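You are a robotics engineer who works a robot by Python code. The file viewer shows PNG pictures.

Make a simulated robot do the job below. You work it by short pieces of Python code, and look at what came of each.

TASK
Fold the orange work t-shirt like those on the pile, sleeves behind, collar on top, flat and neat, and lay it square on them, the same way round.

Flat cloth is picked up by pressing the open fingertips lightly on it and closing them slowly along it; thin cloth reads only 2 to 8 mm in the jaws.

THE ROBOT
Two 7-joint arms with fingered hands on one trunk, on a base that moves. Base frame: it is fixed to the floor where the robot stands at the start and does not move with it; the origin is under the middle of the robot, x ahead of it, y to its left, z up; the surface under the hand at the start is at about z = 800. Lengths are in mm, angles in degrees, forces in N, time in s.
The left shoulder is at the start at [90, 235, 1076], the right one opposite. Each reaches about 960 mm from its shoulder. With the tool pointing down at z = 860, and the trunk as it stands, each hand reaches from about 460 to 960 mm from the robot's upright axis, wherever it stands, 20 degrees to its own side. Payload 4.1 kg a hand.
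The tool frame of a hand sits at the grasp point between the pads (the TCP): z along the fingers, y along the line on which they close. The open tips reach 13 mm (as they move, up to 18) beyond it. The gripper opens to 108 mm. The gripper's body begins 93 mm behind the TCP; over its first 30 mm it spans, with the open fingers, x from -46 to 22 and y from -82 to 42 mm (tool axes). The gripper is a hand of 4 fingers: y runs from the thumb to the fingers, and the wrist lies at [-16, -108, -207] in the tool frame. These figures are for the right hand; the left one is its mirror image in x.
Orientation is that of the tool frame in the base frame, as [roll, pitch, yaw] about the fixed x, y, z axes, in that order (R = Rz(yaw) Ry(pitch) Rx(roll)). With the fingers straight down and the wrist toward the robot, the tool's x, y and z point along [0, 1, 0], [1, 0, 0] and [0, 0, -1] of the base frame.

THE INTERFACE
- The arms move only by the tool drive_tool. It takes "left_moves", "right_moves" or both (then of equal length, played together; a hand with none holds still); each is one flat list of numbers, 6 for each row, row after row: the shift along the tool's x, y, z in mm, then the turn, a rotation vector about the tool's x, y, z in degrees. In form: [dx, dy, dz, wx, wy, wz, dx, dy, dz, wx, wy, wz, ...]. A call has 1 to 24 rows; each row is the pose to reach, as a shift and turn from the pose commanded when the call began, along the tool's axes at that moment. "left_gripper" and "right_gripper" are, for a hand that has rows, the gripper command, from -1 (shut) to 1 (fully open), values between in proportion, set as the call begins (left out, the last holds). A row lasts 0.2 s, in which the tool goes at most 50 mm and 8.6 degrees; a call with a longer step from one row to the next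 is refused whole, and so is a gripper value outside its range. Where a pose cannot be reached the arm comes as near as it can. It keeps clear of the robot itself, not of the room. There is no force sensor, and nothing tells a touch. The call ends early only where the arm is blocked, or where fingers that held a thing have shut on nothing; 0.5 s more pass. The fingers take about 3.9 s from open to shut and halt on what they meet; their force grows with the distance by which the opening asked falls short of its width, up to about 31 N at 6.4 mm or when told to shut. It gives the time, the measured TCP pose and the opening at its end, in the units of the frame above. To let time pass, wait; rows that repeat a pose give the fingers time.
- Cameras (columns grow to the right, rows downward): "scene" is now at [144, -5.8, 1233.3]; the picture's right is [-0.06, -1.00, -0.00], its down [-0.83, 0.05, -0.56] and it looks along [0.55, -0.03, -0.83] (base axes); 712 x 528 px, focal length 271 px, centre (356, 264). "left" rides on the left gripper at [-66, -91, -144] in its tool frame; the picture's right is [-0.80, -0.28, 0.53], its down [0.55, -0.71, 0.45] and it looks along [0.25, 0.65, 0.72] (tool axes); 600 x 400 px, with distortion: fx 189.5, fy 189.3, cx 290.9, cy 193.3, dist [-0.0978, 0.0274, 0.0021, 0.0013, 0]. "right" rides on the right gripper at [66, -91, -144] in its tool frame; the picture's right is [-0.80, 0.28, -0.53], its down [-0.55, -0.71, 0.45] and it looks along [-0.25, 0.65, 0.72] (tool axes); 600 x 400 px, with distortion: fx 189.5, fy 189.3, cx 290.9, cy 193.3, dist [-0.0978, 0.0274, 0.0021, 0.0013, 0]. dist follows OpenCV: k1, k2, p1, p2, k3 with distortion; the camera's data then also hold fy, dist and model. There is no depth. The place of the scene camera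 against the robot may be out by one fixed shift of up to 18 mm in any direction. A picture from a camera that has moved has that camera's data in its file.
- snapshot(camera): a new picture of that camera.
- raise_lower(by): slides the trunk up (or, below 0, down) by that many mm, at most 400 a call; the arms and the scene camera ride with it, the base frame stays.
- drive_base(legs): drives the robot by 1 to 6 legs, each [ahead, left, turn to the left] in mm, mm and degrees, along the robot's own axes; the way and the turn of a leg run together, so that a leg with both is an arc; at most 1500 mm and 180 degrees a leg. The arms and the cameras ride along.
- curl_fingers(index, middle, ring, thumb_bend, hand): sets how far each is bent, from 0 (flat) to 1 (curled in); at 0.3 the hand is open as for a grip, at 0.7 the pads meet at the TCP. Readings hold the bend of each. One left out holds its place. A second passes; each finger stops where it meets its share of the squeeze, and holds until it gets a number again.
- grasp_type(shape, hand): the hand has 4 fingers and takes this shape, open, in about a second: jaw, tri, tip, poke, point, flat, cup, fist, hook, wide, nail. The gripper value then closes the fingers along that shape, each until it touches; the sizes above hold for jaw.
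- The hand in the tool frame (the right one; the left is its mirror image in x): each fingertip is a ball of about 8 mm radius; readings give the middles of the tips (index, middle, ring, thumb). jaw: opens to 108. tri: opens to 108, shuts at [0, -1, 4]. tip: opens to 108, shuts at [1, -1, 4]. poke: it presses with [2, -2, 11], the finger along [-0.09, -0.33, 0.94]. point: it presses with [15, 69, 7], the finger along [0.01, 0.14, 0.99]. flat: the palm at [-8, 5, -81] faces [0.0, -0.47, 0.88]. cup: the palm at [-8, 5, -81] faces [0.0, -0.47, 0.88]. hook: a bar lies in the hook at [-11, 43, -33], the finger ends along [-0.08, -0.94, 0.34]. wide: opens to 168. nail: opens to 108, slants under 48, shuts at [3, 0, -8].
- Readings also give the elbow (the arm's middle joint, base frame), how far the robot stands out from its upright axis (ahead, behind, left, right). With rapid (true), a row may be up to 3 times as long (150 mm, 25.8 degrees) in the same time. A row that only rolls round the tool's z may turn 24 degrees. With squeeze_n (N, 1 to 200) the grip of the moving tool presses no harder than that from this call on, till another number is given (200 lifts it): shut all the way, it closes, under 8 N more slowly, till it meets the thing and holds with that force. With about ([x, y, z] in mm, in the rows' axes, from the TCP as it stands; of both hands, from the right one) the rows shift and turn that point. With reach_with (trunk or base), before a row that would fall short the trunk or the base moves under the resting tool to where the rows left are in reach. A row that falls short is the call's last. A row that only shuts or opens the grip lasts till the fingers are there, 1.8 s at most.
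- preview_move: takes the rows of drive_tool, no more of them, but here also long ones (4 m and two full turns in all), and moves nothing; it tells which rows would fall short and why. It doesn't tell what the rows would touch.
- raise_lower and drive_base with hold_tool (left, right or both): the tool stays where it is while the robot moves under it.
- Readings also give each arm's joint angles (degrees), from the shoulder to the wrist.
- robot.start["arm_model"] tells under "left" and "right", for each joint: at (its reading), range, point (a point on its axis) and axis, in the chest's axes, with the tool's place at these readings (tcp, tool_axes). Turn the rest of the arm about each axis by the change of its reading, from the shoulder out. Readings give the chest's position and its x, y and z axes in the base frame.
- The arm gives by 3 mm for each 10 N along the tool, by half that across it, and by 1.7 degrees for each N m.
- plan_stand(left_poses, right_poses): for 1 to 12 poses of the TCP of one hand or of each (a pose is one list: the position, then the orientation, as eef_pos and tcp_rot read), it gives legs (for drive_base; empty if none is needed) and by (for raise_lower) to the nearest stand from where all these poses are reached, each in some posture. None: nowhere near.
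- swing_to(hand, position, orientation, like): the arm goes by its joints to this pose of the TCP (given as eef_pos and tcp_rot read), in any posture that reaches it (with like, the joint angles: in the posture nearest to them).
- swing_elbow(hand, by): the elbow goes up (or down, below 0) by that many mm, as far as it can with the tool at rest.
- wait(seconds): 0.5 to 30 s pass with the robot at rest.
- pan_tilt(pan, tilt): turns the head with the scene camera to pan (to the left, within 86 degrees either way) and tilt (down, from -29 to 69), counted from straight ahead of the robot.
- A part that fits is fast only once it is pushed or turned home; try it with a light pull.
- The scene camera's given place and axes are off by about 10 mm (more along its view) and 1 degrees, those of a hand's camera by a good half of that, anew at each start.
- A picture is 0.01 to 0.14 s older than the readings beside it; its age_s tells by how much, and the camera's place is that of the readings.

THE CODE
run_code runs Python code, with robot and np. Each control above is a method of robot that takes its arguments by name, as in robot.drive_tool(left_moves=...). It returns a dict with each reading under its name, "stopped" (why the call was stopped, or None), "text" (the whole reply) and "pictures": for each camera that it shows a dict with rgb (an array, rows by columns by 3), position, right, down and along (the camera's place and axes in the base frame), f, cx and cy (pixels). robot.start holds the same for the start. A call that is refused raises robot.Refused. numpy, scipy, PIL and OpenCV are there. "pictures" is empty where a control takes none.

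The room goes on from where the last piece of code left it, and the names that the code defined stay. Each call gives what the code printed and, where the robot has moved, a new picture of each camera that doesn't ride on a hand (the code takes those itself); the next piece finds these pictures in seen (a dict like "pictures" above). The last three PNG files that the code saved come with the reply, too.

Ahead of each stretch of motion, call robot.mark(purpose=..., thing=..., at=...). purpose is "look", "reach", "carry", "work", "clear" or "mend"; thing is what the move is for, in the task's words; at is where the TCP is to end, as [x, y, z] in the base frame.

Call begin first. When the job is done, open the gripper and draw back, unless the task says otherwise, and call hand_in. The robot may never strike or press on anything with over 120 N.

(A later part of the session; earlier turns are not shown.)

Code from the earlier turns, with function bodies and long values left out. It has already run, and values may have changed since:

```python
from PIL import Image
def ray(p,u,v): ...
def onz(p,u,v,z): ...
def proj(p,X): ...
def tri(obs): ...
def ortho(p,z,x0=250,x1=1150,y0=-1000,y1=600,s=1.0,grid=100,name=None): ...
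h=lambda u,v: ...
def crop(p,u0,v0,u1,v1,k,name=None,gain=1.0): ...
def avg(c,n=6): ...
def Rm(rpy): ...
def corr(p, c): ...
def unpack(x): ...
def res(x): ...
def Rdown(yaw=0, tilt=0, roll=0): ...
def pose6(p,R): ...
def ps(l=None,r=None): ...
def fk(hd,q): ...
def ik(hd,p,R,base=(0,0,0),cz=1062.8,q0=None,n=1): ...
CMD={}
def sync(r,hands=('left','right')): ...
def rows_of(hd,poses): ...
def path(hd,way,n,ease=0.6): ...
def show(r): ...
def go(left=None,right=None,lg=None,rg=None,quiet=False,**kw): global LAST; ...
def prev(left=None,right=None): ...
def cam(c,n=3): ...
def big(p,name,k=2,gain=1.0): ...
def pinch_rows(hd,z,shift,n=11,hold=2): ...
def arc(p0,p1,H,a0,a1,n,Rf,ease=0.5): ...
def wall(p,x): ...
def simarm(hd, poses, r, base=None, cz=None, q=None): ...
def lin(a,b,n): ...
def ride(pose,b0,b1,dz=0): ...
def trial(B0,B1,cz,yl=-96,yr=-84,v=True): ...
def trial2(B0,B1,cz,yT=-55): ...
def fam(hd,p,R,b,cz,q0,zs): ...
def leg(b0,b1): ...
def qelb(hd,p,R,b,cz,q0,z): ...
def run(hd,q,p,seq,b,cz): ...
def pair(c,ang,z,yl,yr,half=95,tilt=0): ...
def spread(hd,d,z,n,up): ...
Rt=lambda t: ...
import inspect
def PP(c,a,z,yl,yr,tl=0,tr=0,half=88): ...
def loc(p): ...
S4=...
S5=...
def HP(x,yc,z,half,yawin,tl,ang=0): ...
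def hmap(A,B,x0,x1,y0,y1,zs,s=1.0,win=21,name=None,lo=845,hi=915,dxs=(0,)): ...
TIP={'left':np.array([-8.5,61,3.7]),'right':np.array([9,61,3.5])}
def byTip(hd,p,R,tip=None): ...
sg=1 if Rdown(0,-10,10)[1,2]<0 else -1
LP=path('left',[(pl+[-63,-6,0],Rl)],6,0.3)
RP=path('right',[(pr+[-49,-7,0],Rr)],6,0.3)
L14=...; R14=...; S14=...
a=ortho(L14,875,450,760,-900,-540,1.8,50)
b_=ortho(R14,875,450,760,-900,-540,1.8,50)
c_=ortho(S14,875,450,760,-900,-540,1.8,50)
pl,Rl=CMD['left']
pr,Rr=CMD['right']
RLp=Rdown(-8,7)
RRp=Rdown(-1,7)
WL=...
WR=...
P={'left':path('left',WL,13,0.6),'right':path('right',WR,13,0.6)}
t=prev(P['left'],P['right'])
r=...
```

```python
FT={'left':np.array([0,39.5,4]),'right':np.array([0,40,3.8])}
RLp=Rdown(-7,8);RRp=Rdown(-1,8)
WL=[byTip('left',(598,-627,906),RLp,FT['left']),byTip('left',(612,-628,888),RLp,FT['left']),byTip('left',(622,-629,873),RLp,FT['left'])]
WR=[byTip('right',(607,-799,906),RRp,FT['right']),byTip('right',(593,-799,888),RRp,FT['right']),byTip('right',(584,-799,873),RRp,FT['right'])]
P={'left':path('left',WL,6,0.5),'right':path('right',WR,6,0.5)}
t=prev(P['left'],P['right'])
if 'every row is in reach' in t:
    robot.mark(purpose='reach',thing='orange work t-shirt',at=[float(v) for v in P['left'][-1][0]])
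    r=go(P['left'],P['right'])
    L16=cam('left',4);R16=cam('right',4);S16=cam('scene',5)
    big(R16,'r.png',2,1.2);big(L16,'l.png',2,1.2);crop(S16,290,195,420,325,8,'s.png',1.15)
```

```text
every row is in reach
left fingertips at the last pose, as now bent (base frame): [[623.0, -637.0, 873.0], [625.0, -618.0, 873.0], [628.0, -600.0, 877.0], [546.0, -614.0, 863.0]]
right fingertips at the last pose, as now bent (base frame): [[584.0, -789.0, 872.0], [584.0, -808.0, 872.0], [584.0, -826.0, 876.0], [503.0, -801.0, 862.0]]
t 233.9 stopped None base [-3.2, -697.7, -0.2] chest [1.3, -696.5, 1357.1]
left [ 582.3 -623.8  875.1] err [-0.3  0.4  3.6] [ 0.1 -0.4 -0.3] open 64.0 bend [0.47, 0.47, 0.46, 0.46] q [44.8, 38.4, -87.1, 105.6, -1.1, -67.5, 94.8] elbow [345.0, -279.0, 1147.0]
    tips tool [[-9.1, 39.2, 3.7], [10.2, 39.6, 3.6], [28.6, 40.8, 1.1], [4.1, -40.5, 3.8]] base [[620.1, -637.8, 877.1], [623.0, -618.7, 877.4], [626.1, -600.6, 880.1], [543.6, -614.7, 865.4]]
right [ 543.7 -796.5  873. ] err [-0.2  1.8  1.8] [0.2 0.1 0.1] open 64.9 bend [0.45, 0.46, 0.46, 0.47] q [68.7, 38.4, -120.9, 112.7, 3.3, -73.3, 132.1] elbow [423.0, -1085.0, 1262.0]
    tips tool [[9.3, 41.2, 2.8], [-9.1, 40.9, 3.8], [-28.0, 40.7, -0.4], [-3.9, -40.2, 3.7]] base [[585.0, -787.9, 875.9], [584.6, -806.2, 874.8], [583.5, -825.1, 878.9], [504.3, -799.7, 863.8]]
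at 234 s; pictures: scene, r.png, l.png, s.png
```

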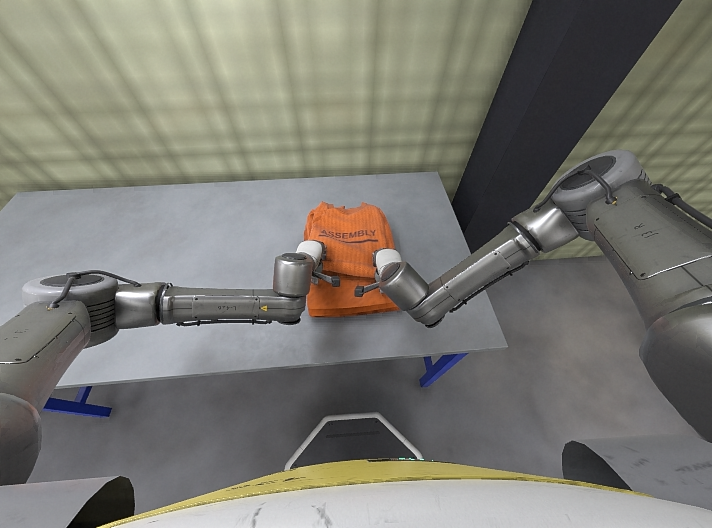

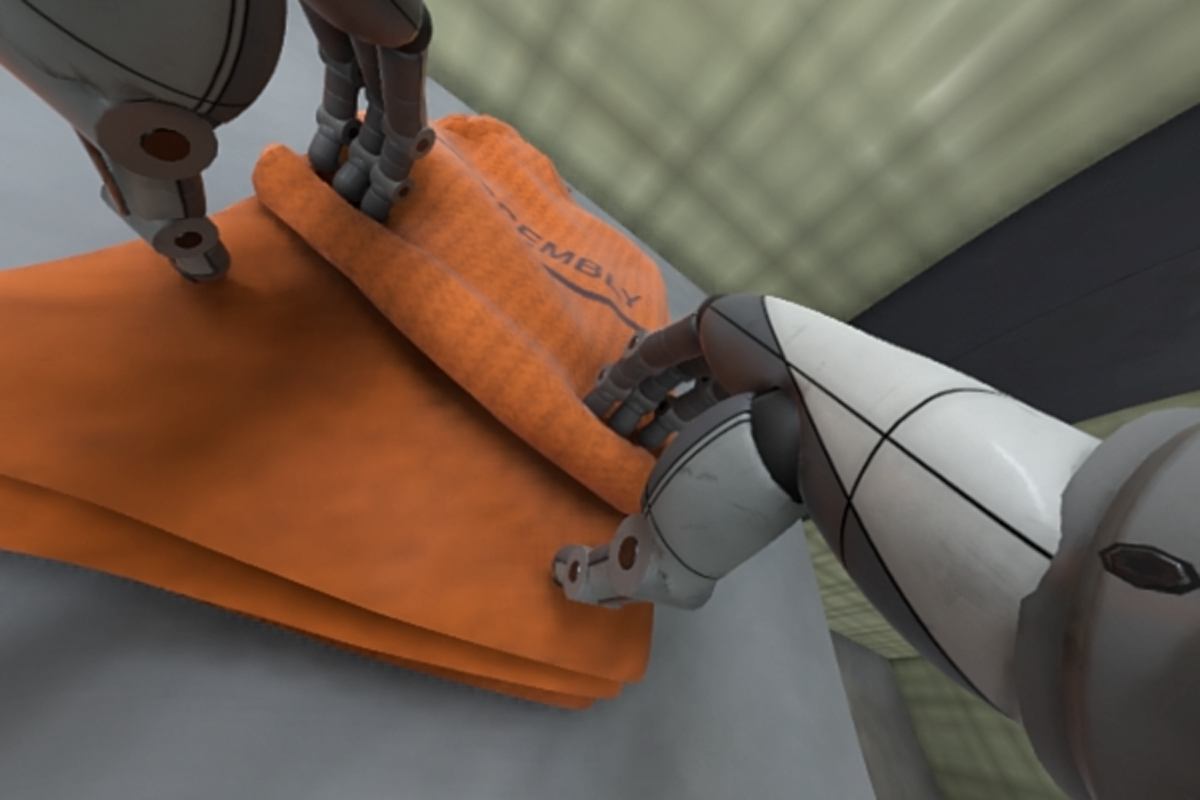

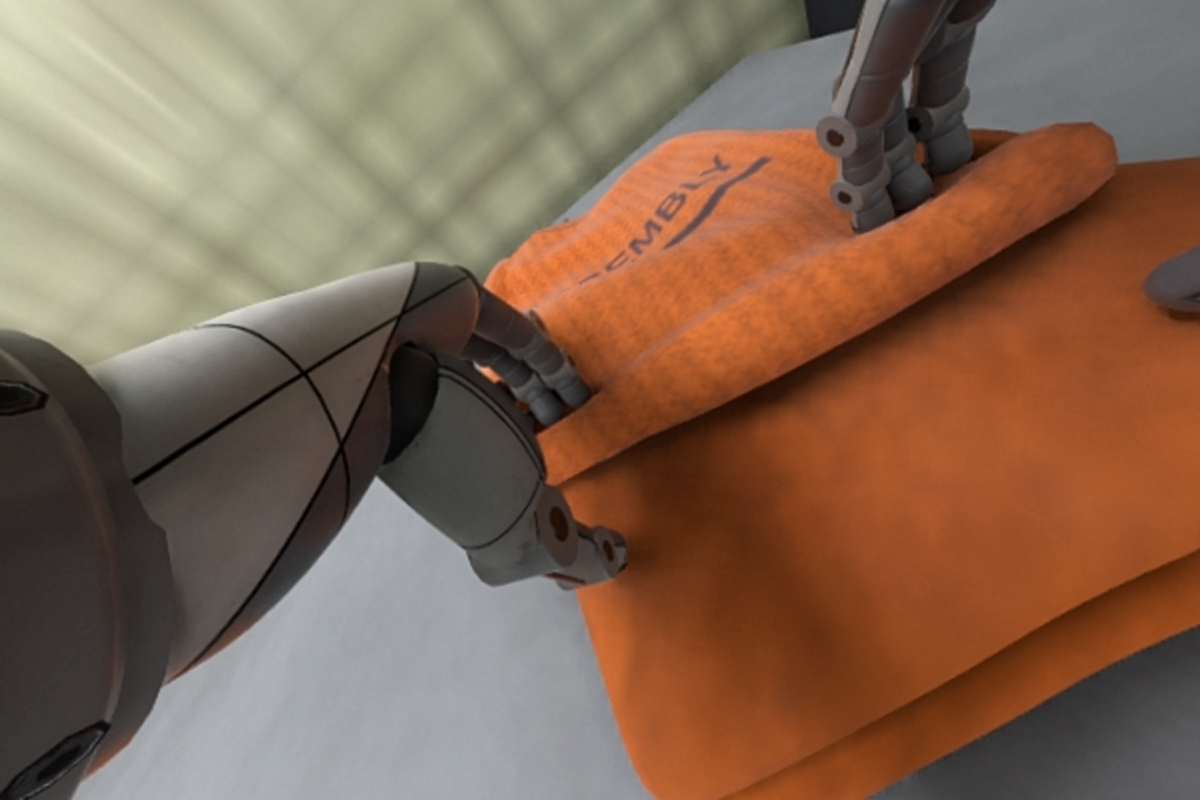

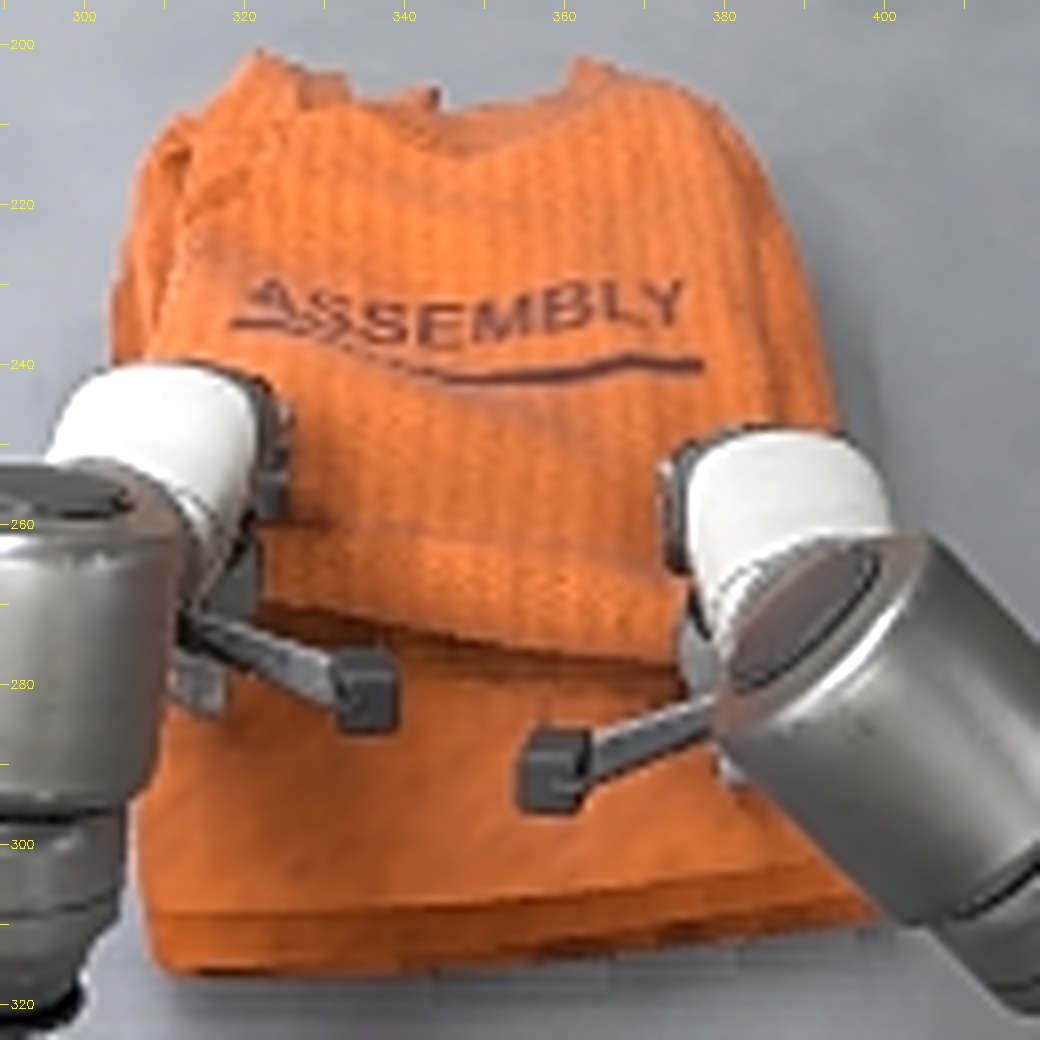

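```python
P={}
for hd,ft,yaw in (('left',(622,-629,874),-7),('right',(584,-799,873),-1)):
    rows=[]
    for i in range(1,15):
        tt=min(i/11,1);yf=40-30*tt-max(0,i-11)*1.0
        rows.append(byTip(hd,ft,Rdown(yaw,8+12*tt),[0,yf,4]))
    P[hd]=rows
t=prev(P['left'],P['right'])
if 'every row is in reach' in t:
    robot.mark(purpose='reach',thing='orange work t-shirt',at=[float(v) for v in P['left'][-1][0]])
    r=go(P['left'],P['right'],-1,-1)
    L17=cam('left',4);R17=cam('right',4);S17=cam('scene',5)
    big(R17,'r.png',2,1.2);big(L17,'l.png',2,1.2)
```

```text
every row is in reach
left fingertips at the last pose, as now bent (base frame): [[651.0, -641.0, 885.0], [654.0, -622.0, 885.0], [657.0, -604.0, 890.0], [580.0, -619.0, 859.0]]
right fingertips at the last pose, as now bent (base frame): [[616.0, -790.0, 884.0], [616.0, -809.0, 884.0], [614.0, -827.0, 887.0], [539.0, -802.0, 857.0]]
t 237.3 stopped None base [-3.1, -697.7, -0.2] chest [0.5, -696.2, 1356.9]
left [ 613.5 -627.3  879.2] err [-0.6  0.7  3.8] [ 0.3 -0.2 -0.4] open 1.7 bend [0.7, 0.71, 0.71, 0.65] q [42.3, 36.7, -86.9, 98.9, -16.8, -64.1, 100.9] elbow [335.0, -285.0, 1131.0]
    tips tool [[-9.3, 3.5, 3.9], [9.7, 3.9, 2.5], [27.4, 2.0, 1.5], [0.2, -15.1, 3.0]] base [[616.9, -637.1, 876.7], [619.2, -618.3, 878.3], [619.4, -600.4, 878.6], [600.5, -625.4, 871.2]]
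right [ 574.3 -797.   876.8] err [-1.8  1.9  2.4] [-0.  -0.1  0.1] open 2.5 bend [0.7, 0.7, 0.71, 0.65] q [65.9, 36.3, -121.8, 107.1, -7.7, -79.3, 135.6] elbow [418.0, -1078.0, 1240.0]
    tips tool [[8.1, 5.8, 5.0], [-13.2, 6.8, 4.3], [-27.9, 2.2, 0.1], [0.0, -15.1, 3.4]] base [[581.6, -789.0, 874.1], [582.0, -810.3, 875.1], [576.0, -824.9, 877.5], [561.3, -796.8, 868.4]]
at 238 s; pictures: scene, r.png, l.png
```

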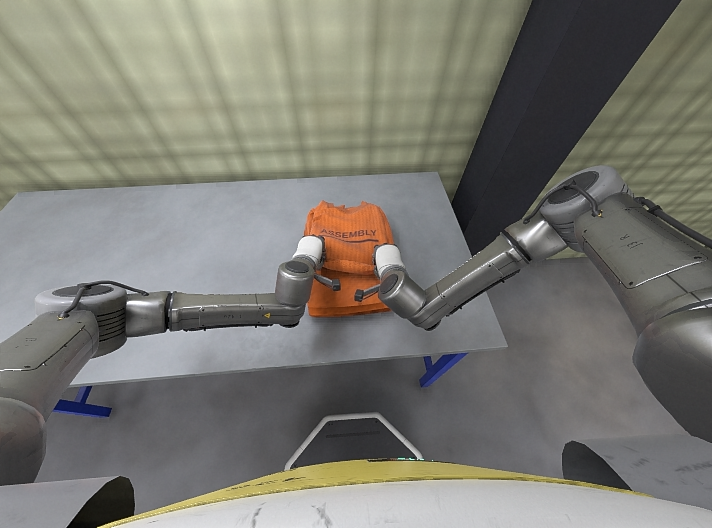

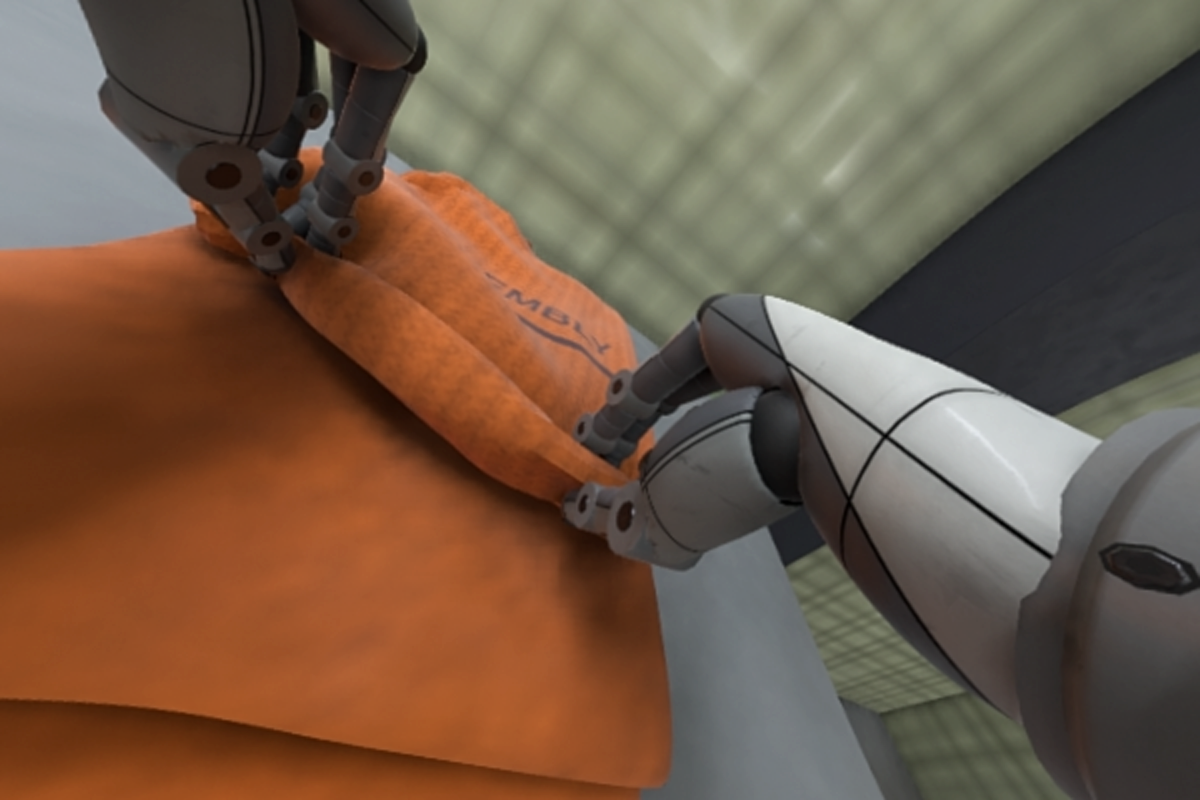

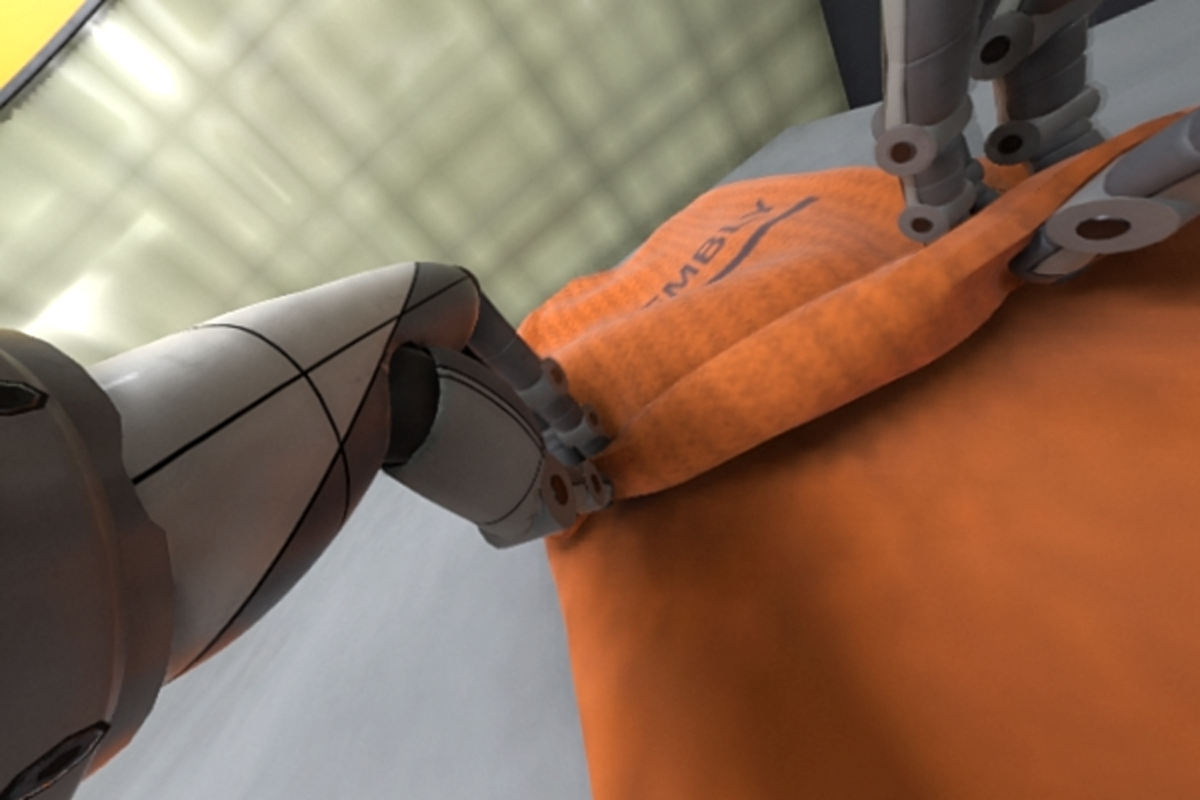

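```python
crop(R17,80,60,220,170,8,'r.png',1.4);crop(L17,250,180,370,290,8,'l.png',1.4);crop(L17,440,40,600,170,7,'s.png',1.3);
```

```text
at 238 s; pictures: r.png, l.png, s.png
```

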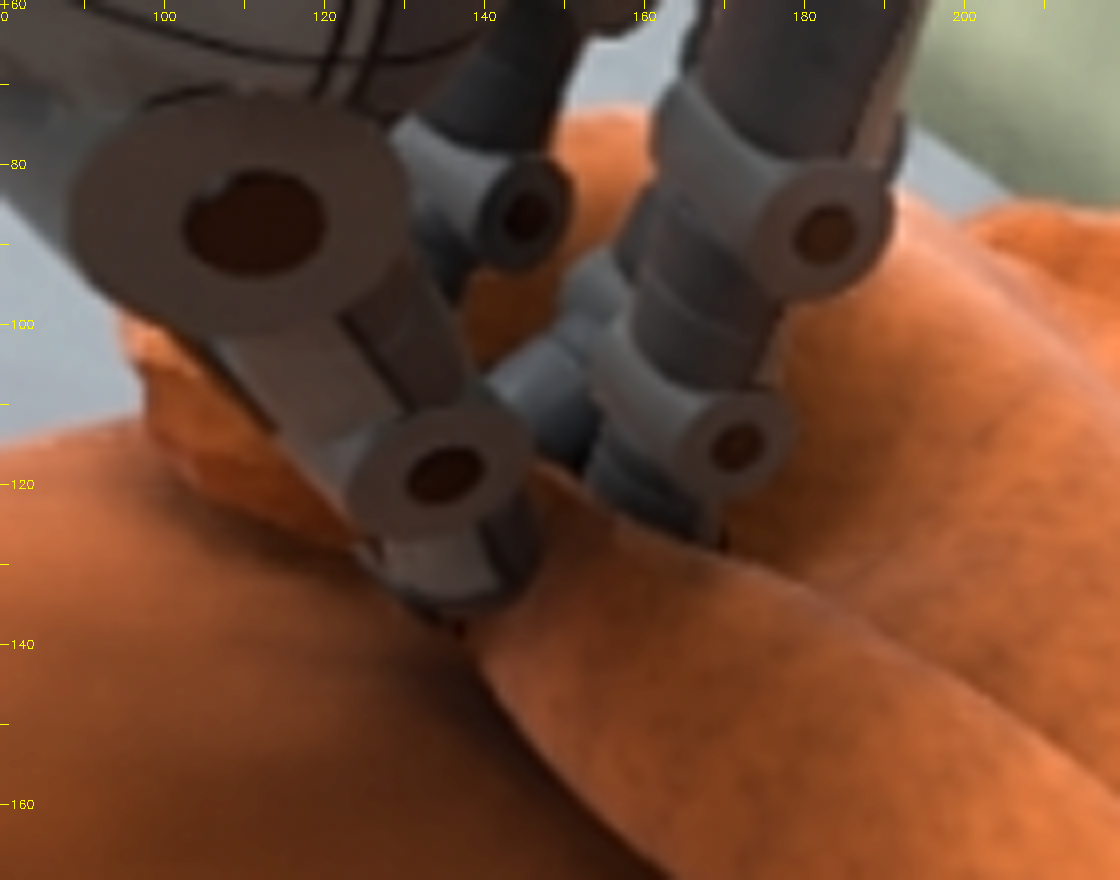

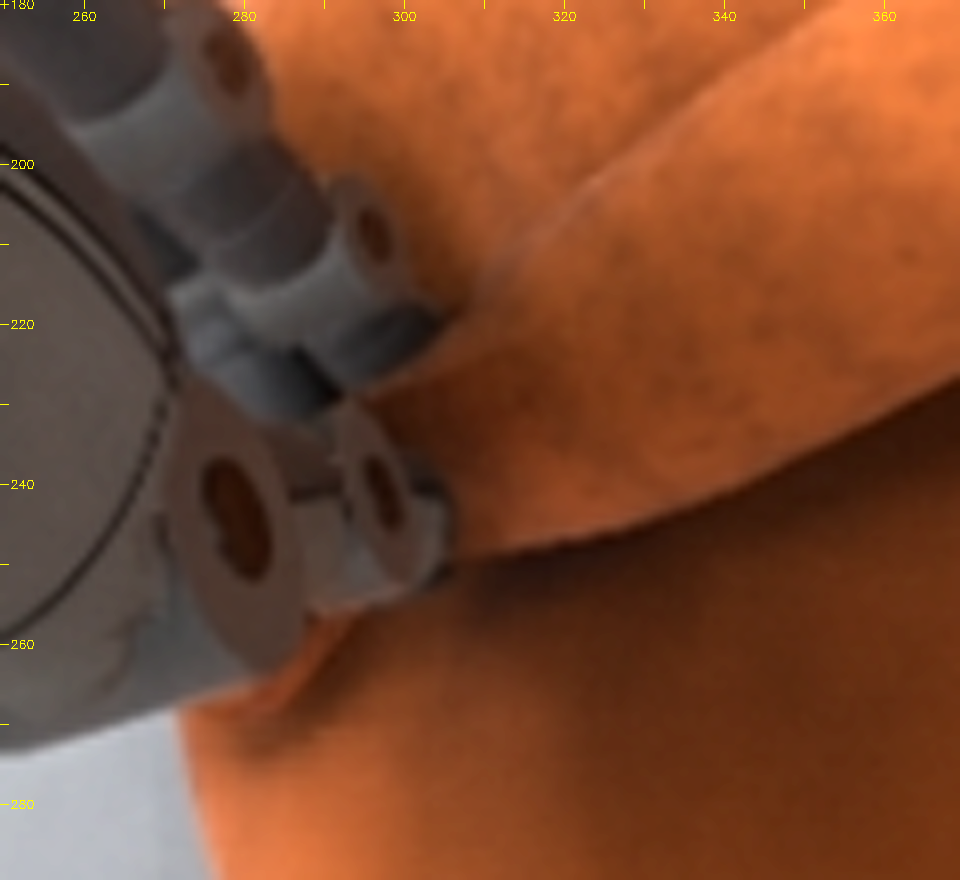

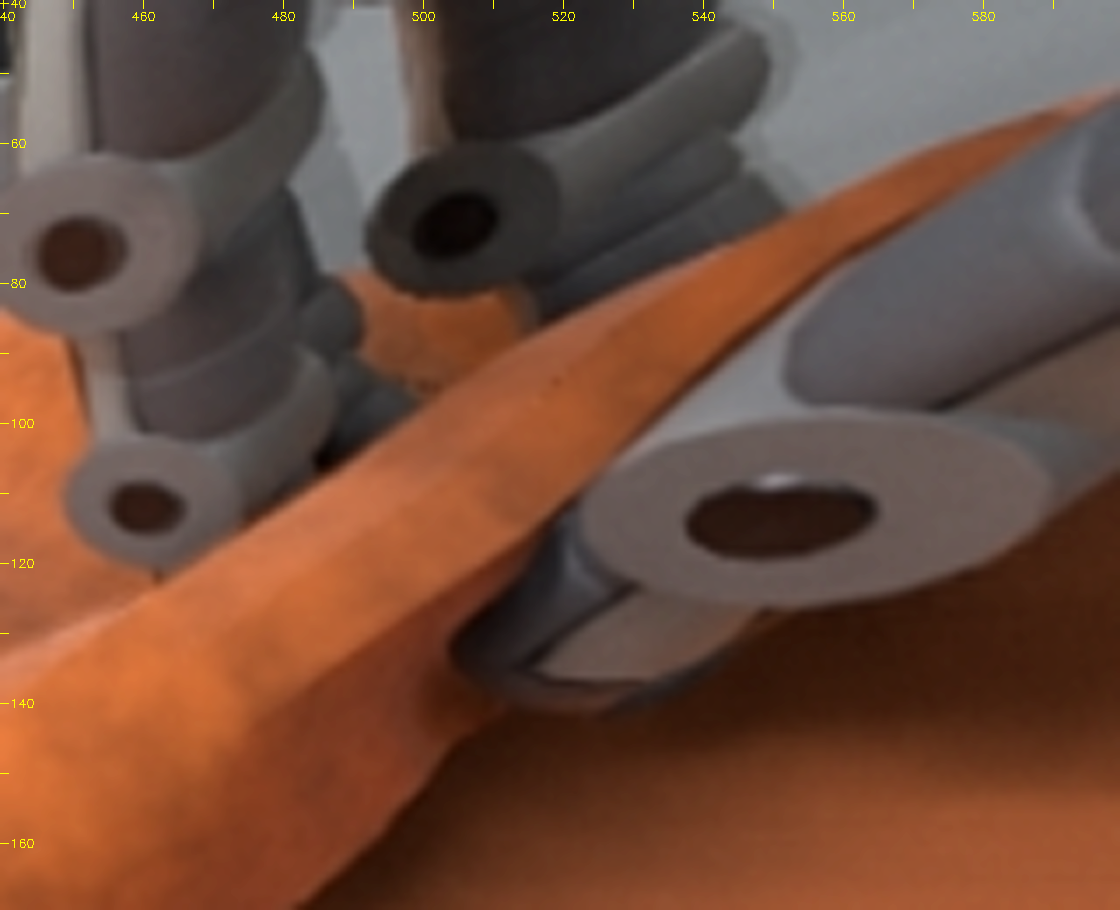

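```python
WL=[((612,-628,895),Rdown(-7,21)),((598,-629,920),Rdown(-5,25)),((566,-632,932),Rdown(-3,28))]
WR=[((575,-799,895),Rdown(-1,21)),((568,-801,920),Rdown(1,25)),((550,-805,932),Rdown(3,28))]
P={'left':path('left',WL,7,0.15),'right':path('right',WR,7,0.15)}
for hd in P:
    o=simarm(hd,P[hd],r);print(hd,o[-1][0],max(a[1] for a in o),o[-1][2],min(a[2][2] for a in o))
t=prev(P['left'],P['right'])
if 'every row is in reach' in t:
    robot.mark(purpose='mend',thing='orange work t-shirt',at=[float(v) for v in P['left'][-1][0]])
    r=go(P['left'],P['right'])
    L18=cam('left',4);R18=cam('right',4);S18=cam('scene',5)
    big(R18,'r.png',2,1.2);big(L18,'l.png',2,1.2);crop(S18,290,195,420,325,8,'s.png',1.15)
```

```text
left [ 38.7  37.  -86.9 109.7 -26.2 -78.9 102. ] 0.0015107002830722107 [ 315.3 -280.  1117.1] 1117.073258969991
right [  67.3   40.1 -124.4  115.6  -17.3  -87.2  135.2] 0.0011701158390790617 [  412.6 -1099.8  1258.8] 1244.552116287504
every row is in reach
left fingertips at the last pose, as now bent (base frame): [[572.0, -640.0, 929.0], [571.0, -624.0, 930.0], [571.0, -603.0, 932.0], [555.0, -630.0, 922.0]]
right fingertips at the last pose, as now bent (base frame): [[556.0, -794.0, 929.0], [559.0, -810.0, 930.0], [553.0, -831.0, 932.0], [538.0, -805.0, 922.0]]
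t 239.9 stopped None base [-3.2, -697.7, -0.2] chest [3.4, -696.6, 1356.6]
left [ 566.9 -631.2  932.4] err [0.9 0.8 0.4] [ 0.1  0.2 -0.1] open 0.0 bend [0.7, 0.7, 0.71, 0.67] q [38.6, 37.1, -86.8, 110.7, -26.5, -79.8, 101.3] elbow [316.0, -278.0, 1115.0]
    tips tool [[-9.3, 2.9, 4.8], [7.4, 4.1, 6.1], [27.4, 2.0, 1.5], [-0.2, -12.8, 2.9]] base [[571.2, -640.7, 929.5], [573.8, -624.2, 928.9], [570.8, -604.0, 932.1], [556.9, -630.8, 923.9]]
right [ 550.3 -804.   930.5] err [ 0.3  1.  -1.5] [ 0.1  0.4 -0.2] open 0.0 bend [0.68, 0.69, 0.71, 0.68] q [67.1, 40.3, -124.2, 116.6, -17.4, -88.1, 134.8] elbow [414.0, -1100.0, 1257.0]
    tips tool [[9.2, 4.6, 5.5], [-11.2, 6.2, 7.1], [-26.3, 2.4, 0.1], [0.0, -14.6, 3.9]] base [[556.5, -794.5, 927.8], [559.6, -814.8, 927.1], [553.8, -830.2, 931.5], [539.2, -804.5, 920.3]]
at 240 s; pictures: scene, r.png, l.png, s.png
```

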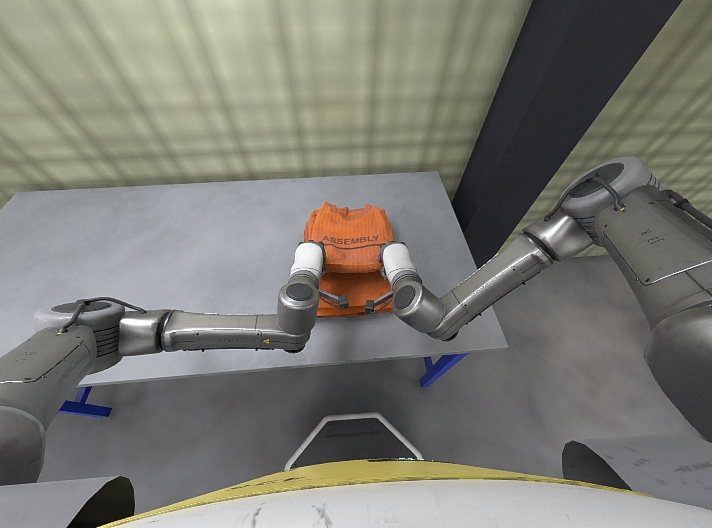

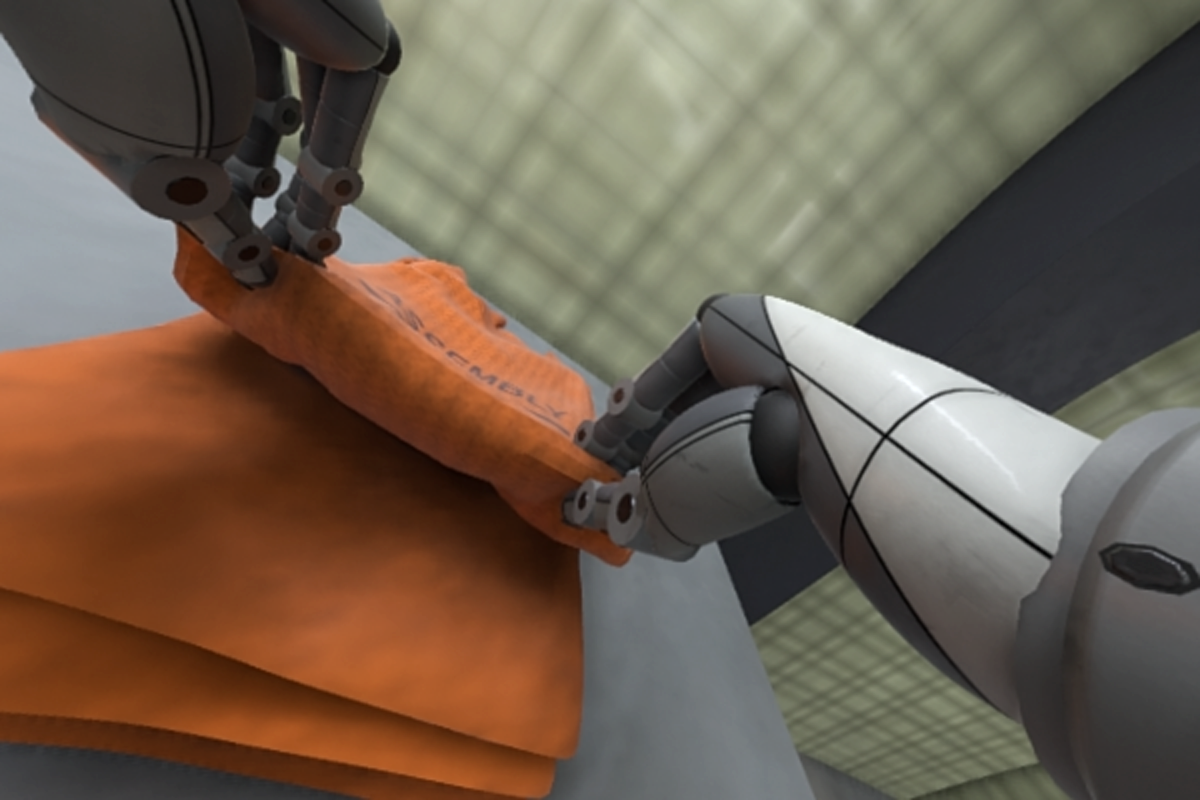

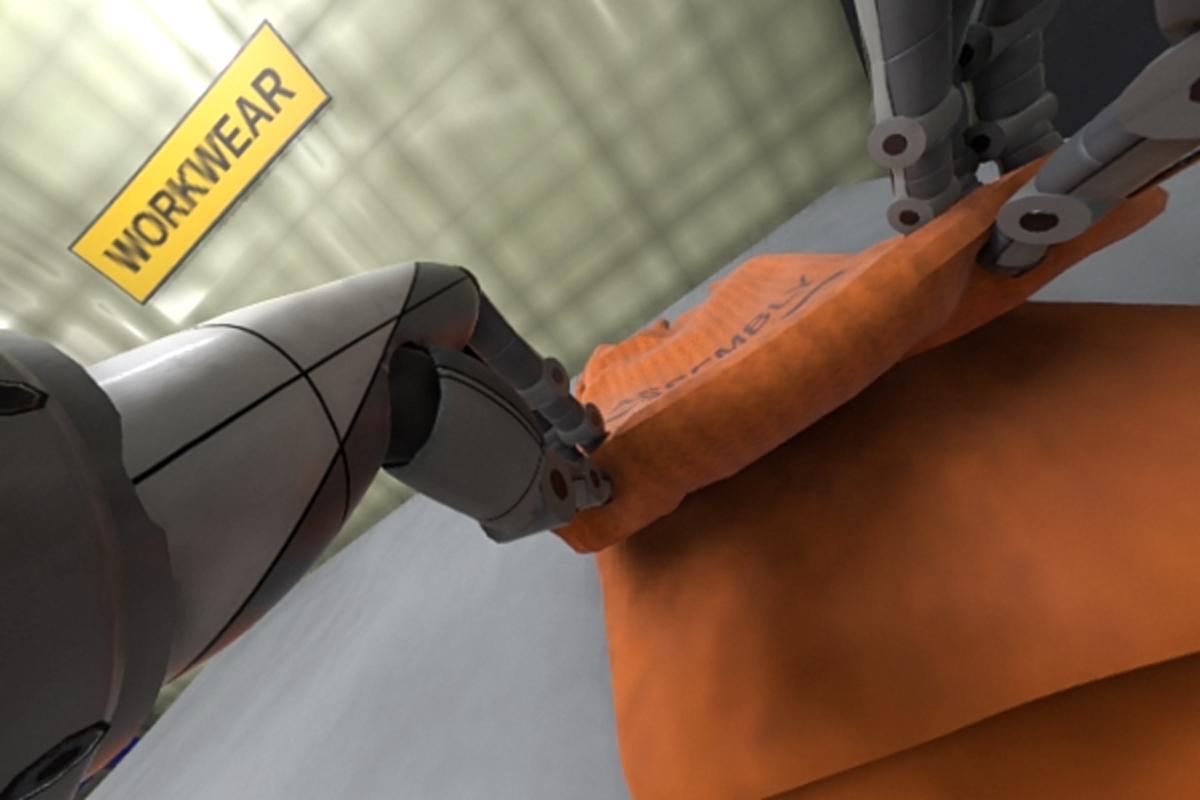

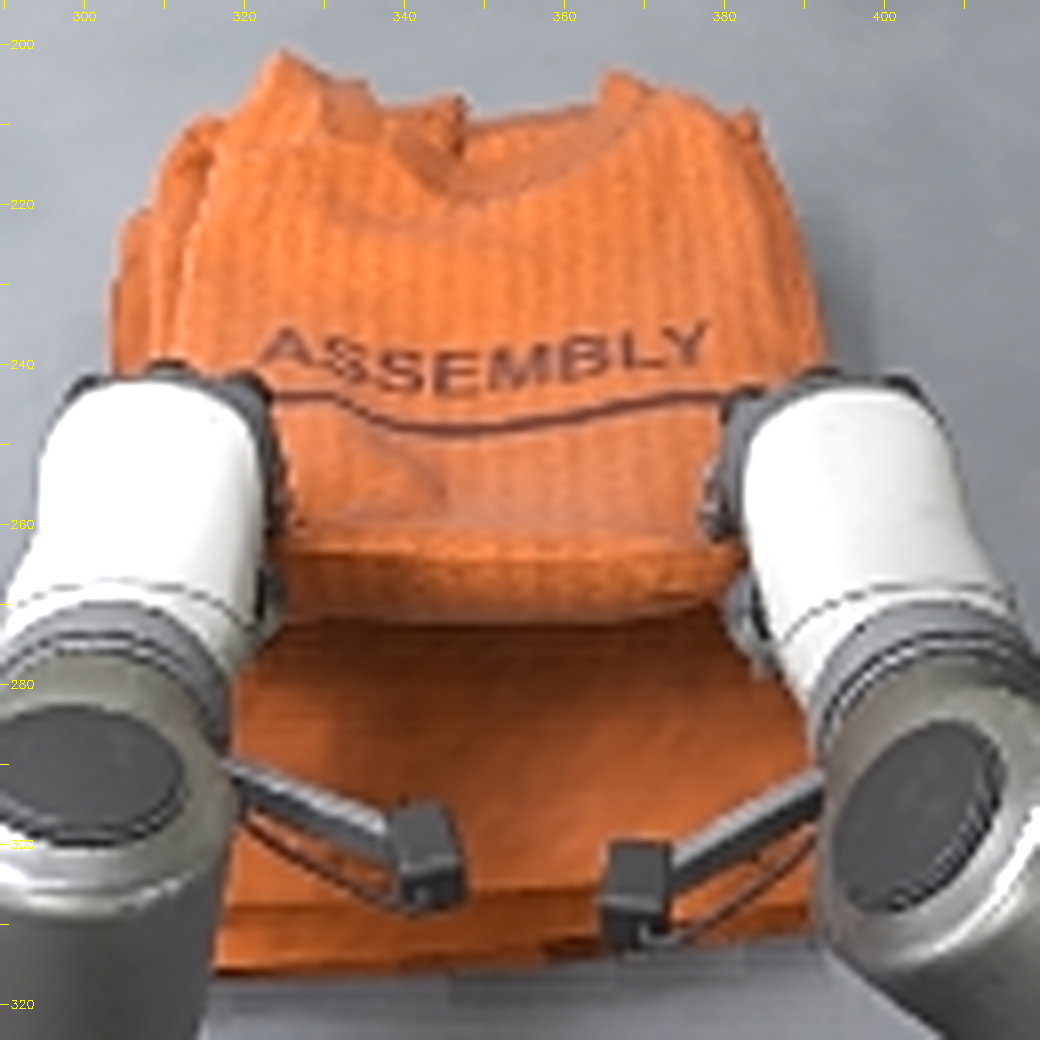

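```python
WL=[((535,-635,922),Rdown(0,30)),((508,-638,893),Rdown(2,32))]
WR=[((532,-809,922),Rdown(4,30)),((514,-812,893),Rdown(5,32))]
P={'left':path('left',WL,6,0.5),'right':path('right',WR,6,0.5)}
for hd in P:
    o=simarm(hd,P[hd],r);print(hd,o[-1][0],max(a[1] for a in o),o[-1][2],min(a[2][2] for a in o),o[-1][3])
t=prev(P['left'],P['right'])
if 'every row is in reach' in t:
    robot.mark(purpose='mend',thing='orange work t-shirt',at=[float(v) for v in P['left'][-1][0]])
    r=go(P['left'],P['right'])
    L19=cam('left',4);R19=cam('right',4);S19=cam('scene',6)
    big(R19,'r.png',2,1.2);crop(S19,290,195,420,325,8,'s.png',1.15)
    a=ortho(S5,850,420,900,-900,-520,1.8,50);b_=ortho(S19,875,420,900,-900,-520,1.8,50)
    Image.fromarray(np.clip(np.hstack([a,b_])*1.15,0,255).astype(np.uint8)).save('h.png')
```

```text
left [ 31.5  31.8 -91.1 106.2 -37.8 -87.7 106.7] 0.001657125549650385 [ 277.  -301.5 1072.1] 1072.0891050220166 [ 306.1 -628.7 1011.2]
right [  61.1   37.7 -128.5  111.5  -26.9  -91.7  138.2] 0.0012512653779357182 [  396.1 -1098.3  1216.1] 1216.1481948923342 [ 314.8 -845.8 1011.1]
every row is in reach
left fingertips at the last pose, as now bent (base frame): [[515.0, -647.0, 890.0], [515.0, -629.0, 890.0], [510.0, -609.0, 893.0], [500.0, -637.0, 883.0]]
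right fingertips at the last pose, as now bent (base frame): [[520.0, -802.0, 891.0], [524.0, -822.0, 889.0], [518.0, -838.0, 893.0], [503.0, -812.0, 881.0]]
t 242.0 stopped None base [-3.1, -697.7, -0.2] chest [2.6, -697.0, 1356.6]
left [ 508.5 -637.1  892.6] err [ 0.5  0.9 -0.4] [ 0.3  0.  -0.3] open 0.0 bend [0.69, 0.7, 0.71, 0.67] q [31.7, 32.0, -91.6, 106.9, -38.2, -88.3, 106.5] elbow [279.0, -299.0, 1072.0]
    tips tool [[-9.3, 2.9, 4.8], [7.4, 4.1, 6.1], [27.4, 2.0, 1.5], [-0.2, -12.8, 2.9]] base [[513.8, -646.2, 890.0], [515.0, -629.5, 889.6], [510.2, -609.6, 892.5], [499.2, -637.5, 883.4]]
right [ 514.2 -811.   892.4] err [ 0.2  1.  -0.6] [-0.1  0.2 -0.1] open 0.0 bend [0.68, 0.69, 0.71, 0.68] q [56.2, 40.0, -122.3, 111.8, -30.2, -90.0, 132.4] elbow [377.0, -1117.0, 1196.1]
    tips tool [[9.2, 4.6, 5.5], [-11.2, 6.2, 7.1], [-26.3, 2.4, 0.1], [0.0, -14.6, 3.9]] base [[520.2, -801.3, 890.1], [524.1, -821.4, 889.7], [518.5, -837.0, 893.6], [503.9, -811.9, 881.4]]
at 242 s; pictures: scene, r.png, s.png, h.png
```

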